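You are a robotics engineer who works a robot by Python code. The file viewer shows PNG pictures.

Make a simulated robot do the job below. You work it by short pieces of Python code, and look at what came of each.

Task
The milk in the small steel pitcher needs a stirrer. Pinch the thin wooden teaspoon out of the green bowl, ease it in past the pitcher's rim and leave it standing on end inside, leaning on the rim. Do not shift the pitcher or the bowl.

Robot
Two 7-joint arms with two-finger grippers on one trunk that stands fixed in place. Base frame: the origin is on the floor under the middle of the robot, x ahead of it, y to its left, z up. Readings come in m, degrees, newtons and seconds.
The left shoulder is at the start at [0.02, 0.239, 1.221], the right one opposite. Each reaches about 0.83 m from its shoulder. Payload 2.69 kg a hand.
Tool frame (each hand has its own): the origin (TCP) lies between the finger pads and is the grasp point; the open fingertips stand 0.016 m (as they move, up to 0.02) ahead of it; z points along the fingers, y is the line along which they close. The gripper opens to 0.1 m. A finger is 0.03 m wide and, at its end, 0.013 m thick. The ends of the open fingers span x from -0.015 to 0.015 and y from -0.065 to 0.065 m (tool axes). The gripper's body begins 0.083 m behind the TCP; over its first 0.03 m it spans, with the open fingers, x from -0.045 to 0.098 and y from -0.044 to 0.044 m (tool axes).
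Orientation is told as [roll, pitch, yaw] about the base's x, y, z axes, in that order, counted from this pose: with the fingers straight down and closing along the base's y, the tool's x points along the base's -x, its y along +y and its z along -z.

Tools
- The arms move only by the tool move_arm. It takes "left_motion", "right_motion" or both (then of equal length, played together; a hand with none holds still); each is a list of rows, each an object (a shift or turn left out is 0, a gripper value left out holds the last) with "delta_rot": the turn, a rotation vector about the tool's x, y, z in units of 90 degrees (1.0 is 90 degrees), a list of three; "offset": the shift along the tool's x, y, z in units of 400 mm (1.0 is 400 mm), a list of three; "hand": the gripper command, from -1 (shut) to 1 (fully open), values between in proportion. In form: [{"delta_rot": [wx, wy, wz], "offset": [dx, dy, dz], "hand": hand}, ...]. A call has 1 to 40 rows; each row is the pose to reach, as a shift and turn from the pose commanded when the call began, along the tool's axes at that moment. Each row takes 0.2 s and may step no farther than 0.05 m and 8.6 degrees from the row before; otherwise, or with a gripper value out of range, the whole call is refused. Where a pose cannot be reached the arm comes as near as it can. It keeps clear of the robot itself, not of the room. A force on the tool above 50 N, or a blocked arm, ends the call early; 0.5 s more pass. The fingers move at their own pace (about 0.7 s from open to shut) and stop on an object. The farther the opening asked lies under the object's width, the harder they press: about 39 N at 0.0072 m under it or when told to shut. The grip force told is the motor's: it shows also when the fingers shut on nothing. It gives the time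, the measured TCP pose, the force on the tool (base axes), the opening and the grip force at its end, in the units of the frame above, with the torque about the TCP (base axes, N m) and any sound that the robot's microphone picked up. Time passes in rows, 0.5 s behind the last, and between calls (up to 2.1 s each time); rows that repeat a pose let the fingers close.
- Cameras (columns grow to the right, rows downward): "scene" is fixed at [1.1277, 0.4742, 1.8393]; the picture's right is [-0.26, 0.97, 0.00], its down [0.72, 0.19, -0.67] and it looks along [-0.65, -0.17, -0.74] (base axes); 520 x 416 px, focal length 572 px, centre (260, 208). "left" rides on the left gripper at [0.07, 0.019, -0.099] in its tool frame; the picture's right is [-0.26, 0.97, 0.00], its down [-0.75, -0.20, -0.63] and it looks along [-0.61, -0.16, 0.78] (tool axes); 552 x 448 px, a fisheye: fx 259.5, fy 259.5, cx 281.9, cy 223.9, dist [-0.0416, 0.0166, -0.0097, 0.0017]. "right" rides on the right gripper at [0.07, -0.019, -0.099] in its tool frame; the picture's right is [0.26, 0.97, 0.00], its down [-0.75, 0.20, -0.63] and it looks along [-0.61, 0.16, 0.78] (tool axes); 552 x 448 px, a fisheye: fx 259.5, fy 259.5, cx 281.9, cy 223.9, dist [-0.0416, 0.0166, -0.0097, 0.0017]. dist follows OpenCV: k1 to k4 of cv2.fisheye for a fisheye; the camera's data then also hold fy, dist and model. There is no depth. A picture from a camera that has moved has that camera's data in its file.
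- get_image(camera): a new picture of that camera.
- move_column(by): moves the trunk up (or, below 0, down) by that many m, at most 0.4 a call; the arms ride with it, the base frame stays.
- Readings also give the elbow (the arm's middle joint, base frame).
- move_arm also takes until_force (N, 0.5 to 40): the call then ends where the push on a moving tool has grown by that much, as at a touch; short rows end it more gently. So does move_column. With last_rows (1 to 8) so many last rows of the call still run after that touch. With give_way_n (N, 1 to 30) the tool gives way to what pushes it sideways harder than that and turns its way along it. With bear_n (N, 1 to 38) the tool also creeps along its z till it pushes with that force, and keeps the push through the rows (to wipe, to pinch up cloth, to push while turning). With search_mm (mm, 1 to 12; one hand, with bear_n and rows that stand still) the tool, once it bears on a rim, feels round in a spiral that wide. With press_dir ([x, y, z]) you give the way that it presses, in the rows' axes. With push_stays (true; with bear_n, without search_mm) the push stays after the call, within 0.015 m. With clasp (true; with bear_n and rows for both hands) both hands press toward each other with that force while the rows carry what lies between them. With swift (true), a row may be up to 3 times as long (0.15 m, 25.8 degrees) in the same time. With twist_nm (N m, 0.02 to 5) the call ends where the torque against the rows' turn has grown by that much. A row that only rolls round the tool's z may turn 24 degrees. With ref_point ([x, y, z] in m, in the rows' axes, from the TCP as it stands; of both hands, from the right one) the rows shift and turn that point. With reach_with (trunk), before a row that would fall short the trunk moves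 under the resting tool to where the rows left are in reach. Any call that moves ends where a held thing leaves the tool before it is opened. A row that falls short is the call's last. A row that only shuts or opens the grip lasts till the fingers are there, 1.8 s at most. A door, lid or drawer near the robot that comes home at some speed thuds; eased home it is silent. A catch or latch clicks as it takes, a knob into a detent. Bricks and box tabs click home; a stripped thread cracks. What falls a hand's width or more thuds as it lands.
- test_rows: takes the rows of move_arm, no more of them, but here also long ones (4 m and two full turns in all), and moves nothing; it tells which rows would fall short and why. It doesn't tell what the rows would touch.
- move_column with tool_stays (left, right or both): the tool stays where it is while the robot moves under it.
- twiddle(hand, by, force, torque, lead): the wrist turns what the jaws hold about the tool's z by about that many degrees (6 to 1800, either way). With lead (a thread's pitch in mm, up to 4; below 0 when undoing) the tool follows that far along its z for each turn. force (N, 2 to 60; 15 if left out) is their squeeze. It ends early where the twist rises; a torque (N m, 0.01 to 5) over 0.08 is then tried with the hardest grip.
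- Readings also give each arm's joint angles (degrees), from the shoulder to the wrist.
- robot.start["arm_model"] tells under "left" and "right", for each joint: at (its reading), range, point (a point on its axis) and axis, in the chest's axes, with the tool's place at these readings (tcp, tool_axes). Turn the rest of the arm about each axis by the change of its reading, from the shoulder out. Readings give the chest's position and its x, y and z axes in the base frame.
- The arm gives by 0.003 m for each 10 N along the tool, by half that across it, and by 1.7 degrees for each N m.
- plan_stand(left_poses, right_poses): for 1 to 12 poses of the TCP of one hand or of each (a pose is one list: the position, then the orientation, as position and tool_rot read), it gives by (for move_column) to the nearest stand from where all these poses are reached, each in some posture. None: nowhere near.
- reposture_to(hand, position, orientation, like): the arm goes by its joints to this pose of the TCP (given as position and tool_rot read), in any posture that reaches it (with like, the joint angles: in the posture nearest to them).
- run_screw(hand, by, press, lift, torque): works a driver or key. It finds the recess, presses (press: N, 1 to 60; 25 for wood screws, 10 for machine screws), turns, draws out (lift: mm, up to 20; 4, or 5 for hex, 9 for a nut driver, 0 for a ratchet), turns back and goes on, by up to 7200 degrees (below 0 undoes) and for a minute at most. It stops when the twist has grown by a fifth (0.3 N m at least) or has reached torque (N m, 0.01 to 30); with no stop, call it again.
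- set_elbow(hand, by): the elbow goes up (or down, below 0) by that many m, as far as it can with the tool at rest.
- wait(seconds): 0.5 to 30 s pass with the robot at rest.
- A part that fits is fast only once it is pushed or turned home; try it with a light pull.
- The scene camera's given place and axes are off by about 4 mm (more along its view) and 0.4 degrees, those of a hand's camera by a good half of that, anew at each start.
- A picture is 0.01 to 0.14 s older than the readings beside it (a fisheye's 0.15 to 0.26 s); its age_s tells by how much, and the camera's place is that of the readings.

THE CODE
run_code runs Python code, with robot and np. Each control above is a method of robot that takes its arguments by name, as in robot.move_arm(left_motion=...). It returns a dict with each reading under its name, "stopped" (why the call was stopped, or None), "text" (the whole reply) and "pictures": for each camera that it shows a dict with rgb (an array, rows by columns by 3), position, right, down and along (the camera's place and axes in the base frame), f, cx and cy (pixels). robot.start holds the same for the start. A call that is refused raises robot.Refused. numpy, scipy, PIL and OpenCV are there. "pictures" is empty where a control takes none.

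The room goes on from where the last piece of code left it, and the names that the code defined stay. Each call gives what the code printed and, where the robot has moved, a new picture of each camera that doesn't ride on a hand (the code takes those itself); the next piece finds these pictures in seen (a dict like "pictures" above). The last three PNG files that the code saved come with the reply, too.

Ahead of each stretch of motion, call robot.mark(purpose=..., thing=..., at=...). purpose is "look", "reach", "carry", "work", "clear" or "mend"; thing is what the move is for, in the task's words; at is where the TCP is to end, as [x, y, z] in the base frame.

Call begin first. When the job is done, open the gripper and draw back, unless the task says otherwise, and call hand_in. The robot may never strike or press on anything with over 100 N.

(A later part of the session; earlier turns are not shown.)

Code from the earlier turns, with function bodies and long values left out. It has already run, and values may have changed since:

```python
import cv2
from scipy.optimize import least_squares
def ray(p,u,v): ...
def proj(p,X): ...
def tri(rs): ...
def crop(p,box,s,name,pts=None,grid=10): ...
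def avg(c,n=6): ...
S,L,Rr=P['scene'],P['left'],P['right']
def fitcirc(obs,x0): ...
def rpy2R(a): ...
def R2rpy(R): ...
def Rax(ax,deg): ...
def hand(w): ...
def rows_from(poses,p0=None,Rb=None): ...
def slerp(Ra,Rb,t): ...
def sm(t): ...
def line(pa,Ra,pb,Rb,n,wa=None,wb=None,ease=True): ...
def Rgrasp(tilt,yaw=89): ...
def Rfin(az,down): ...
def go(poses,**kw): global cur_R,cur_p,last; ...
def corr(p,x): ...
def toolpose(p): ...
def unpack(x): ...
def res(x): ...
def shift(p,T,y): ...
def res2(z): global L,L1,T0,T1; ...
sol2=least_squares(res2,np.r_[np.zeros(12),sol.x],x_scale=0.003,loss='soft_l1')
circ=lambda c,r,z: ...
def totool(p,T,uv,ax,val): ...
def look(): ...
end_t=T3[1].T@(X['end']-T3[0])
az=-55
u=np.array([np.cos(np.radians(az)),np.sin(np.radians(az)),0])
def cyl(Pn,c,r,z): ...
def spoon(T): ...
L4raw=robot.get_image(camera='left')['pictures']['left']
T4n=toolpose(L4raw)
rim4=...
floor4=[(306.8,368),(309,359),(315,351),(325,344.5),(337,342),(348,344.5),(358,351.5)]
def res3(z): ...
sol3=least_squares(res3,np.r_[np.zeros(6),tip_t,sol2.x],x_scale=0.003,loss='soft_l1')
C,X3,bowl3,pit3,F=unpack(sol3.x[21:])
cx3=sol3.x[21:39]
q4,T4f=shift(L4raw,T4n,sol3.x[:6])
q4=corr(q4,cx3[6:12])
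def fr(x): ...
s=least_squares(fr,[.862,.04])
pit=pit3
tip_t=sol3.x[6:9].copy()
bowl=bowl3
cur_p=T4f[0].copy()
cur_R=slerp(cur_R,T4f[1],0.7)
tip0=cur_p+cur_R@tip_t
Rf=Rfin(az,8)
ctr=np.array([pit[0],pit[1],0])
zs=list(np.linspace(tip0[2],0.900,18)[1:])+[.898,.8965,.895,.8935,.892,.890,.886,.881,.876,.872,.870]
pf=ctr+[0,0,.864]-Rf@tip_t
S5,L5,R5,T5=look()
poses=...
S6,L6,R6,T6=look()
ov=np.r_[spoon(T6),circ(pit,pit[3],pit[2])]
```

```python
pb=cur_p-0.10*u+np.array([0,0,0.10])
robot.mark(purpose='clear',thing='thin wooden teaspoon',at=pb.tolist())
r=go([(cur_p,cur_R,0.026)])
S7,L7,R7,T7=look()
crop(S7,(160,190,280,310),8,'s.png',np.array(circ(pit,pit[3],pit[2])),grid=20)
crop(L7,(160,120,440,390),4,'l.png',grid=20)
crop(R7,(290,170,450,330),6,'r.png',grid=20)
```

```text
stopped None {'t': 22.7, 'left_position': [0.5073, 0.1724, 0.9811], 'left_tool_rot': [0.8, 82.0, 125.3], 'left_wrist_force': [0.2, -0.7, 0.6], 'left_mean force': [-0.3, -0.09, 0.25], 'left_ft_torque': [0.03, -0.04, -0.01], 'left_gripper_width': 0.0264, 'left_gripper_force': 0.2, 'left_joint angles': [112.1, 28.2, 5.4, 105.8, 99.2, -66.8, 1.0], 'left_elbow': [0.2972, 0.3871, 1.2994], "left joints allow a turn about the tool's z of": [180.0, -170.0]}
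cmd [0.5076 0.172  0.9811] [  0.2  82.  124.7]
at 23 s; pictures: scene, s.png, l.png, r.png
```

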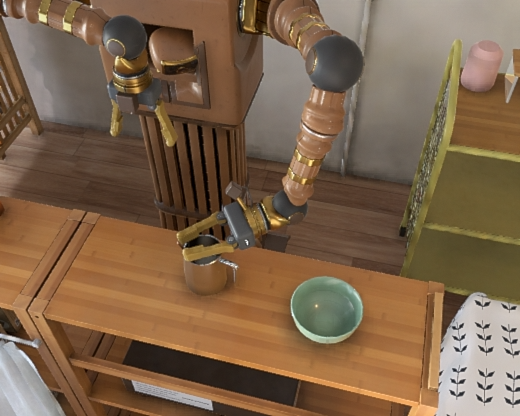

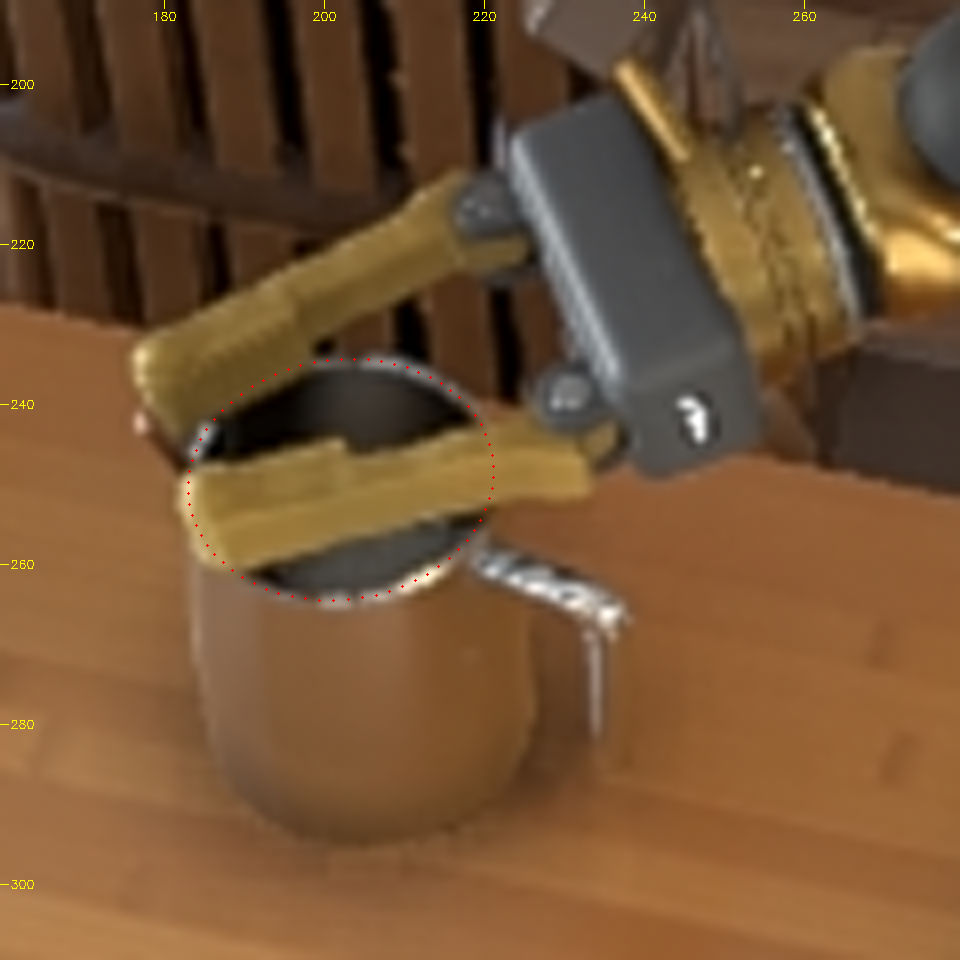

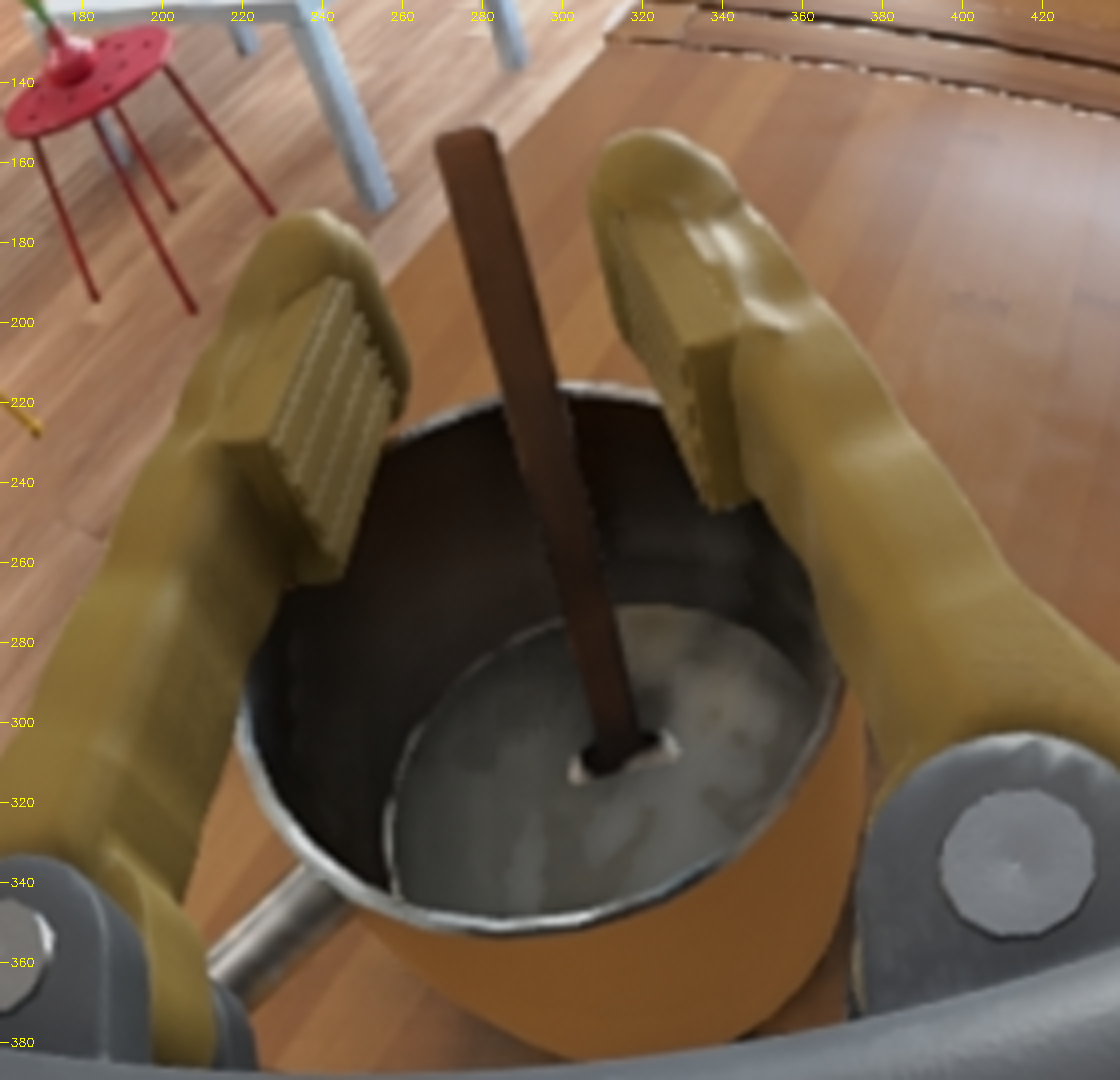

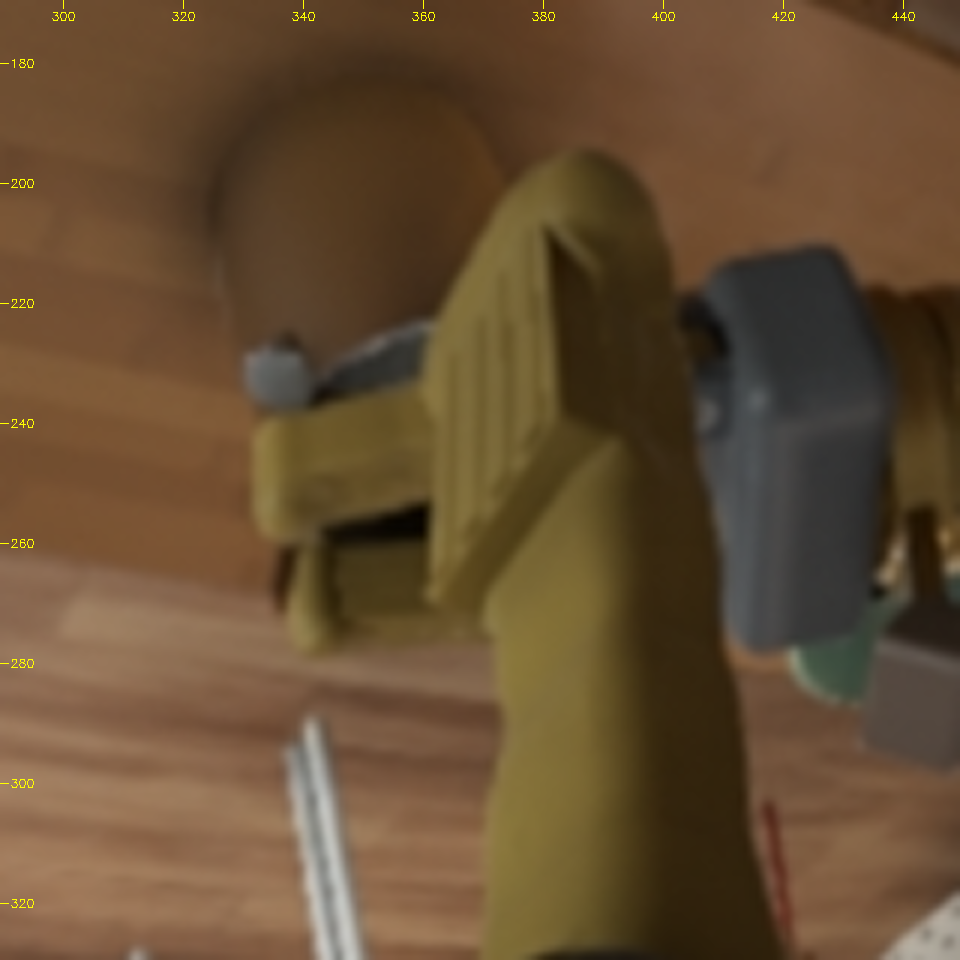

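```python
pb=cur_p-0.11*u+np.array([0,0,0.12])
robot.mark(purpose='clear',thing='thin wooden teaspoon',at=pb.tolist())
poses=[(p,R,0.026+0.074*sm((i-1)/7)) for i,(p,R,_) in enumerate(line(cur_p,cur_R,pb,cur_R,9))]
r=go(poses)
S8,L8,R8,T8=look()
ov=np.r_[circ(pit,pit[3],pit[2]),circ(bowl,bowl[3],bowl[2])]
crop(S8,(160,200,380,360),5,'s.png',ov,grid=20)
crop(L8,(200,160,380,340),6,'l.png',grid=20)
crop(R8,(290,170,410,300),7,'r.png',grid=20)
g=lambda p:cv2.cvtColor(p['rgb'],cv2.COLOR_RGB2GRAY).astype(np.float32)
for nme,(x0,y0,x1,y1) in{'pitcher':(196,254,246,300),'bowl':(284,270,368,350)}.items():
    print(nme,cv2.phaseCorrelate(g(S)[y0:y1,x0:x1].copy(),g(S8)[y0:y1,x0:x1].copy()))
```

```text
stopped None {'t': 25.0, 'left_position': [0.4461, 0.2609, 1.1007], 'left_tool_rot': [0.0, 81.8, 124.8], 'left_wrist_force': [0.5, -0.2, -0.5], 'left_ft_torque': [0.0, -0.01, -0.02], 'left_gripper_width': 0.1002, 'left_gripper_force': 0.0, 'left_joint angles': [143.6, 35.4, -18.3, 121.1, 83.1, -68.4, 12.3], 'left_elbow': [0.1929, 0.4317, 1.4105], "left joints allow a turn about the tool's z of": [230.0, -150.0]}
cmd [0.4445 0.2621 1.1011] [  0.2  82.  124.7]
pitcher ((0.03319436030109202, -0.11834010479807944), 0.8561906770865122)
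bowl ((0.014452211191965603, 0.018957500394058968), 0.9009387783871756)
at 25 s; pictures: scene, s.png, l.png, r.png
```

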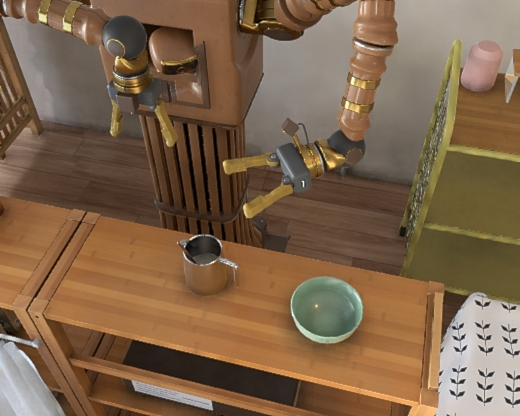

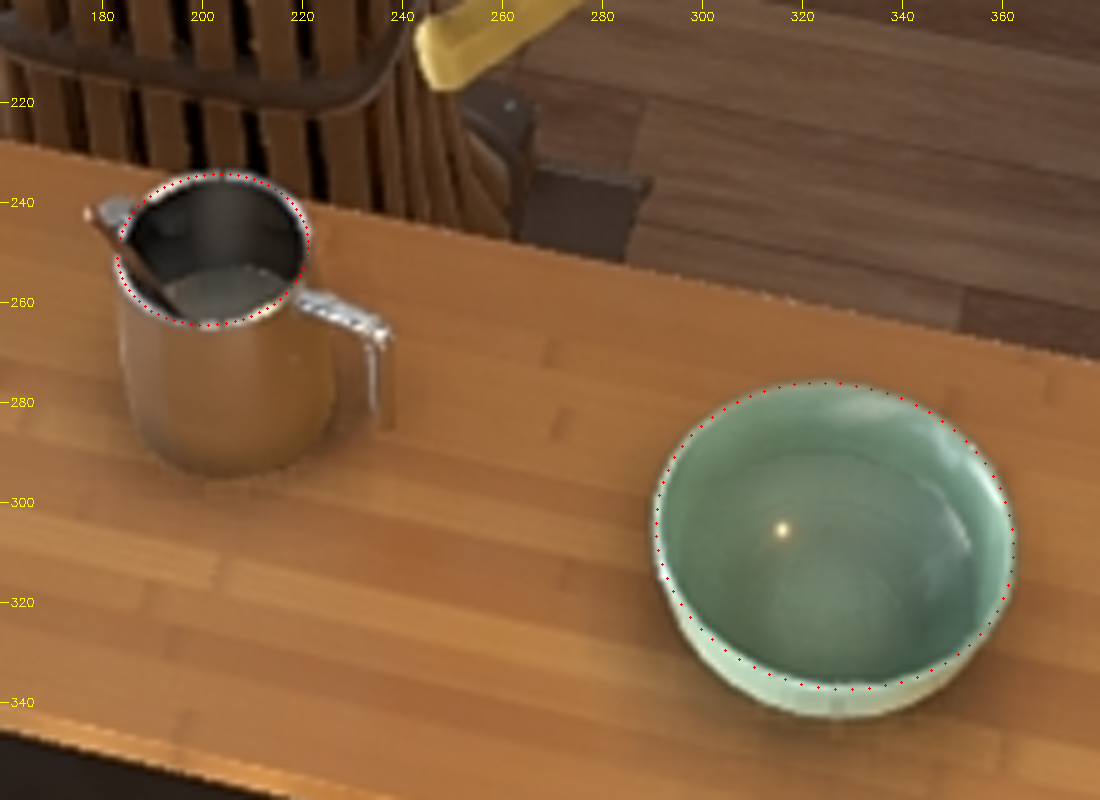

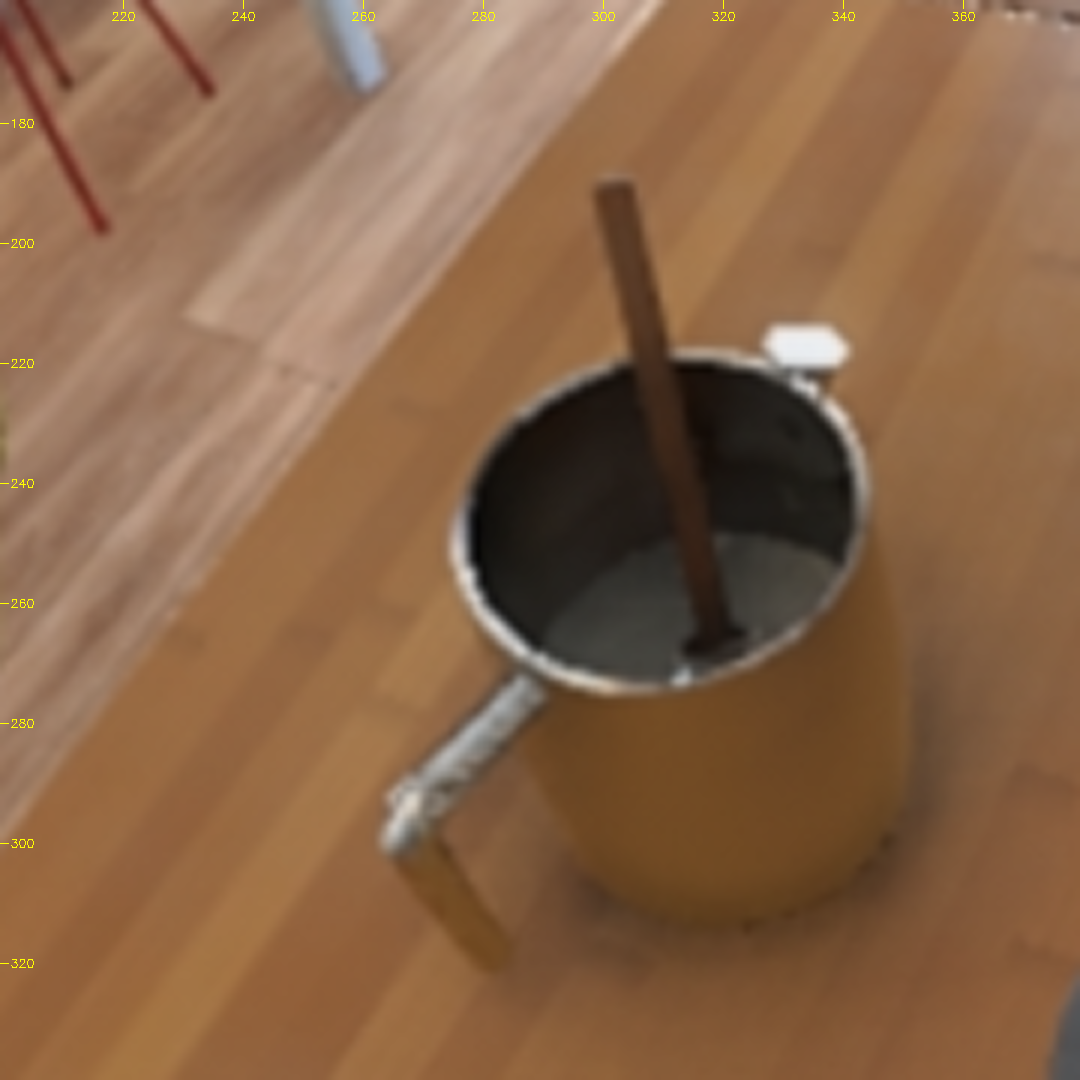

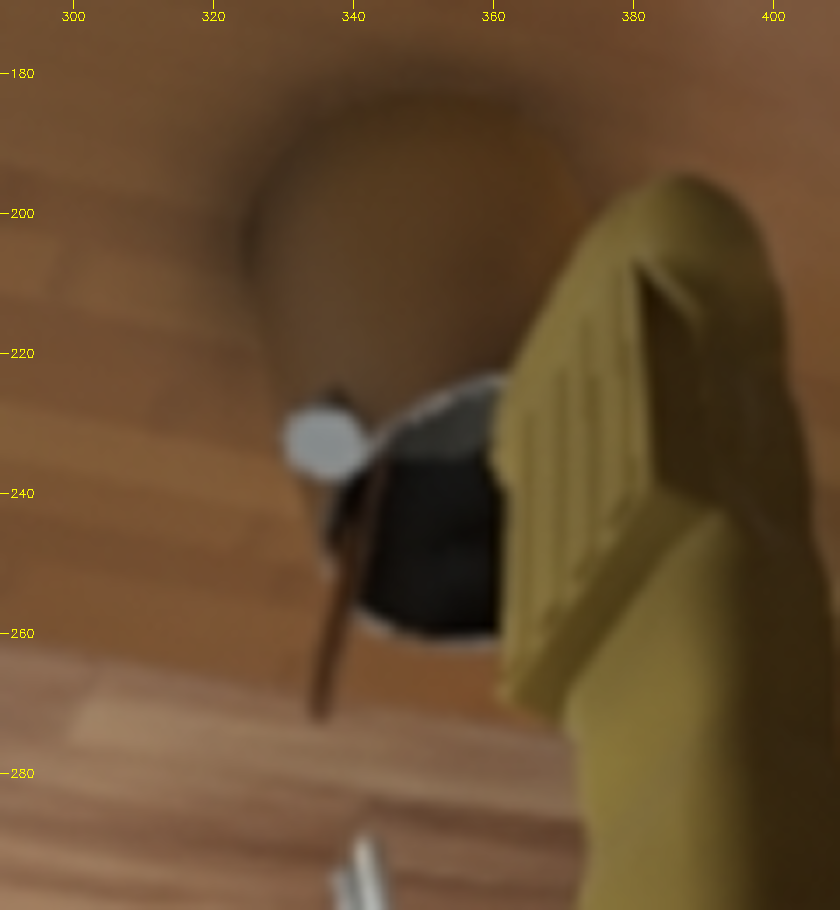

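```python
top,e=tri([ray(S8,177.3,242),ray(L8,301.7,189.5),ray(R8,335,272)]); print(top,e)
v=top-np.array([.4964,.1923,.8653]); print('length',np.linalg.norm(v),'lean',np.degrees(np.arccos(v[2]/np.linalg.norm(v))),'above rim',top[2]-pit[2])
c=top-v*(top[2]-pit[2])/v[2]; print('radius at rim',np.hypot(*(c-pit[:3])[:2]),pit[3])
```

```text
[0.52208952 0.15374235 0.99799615] [0.0009, 0.0011, 0.0008]
length 0.1405521695733391 lean 19.247041357959233 above rim 0.03958947351650932
radius at rim 0.031038082489782803 0.03705223486993729
at 25 s; pictures: none, as the robot has not moved
```

Request:
hand_in()

```text
Handed in.
```

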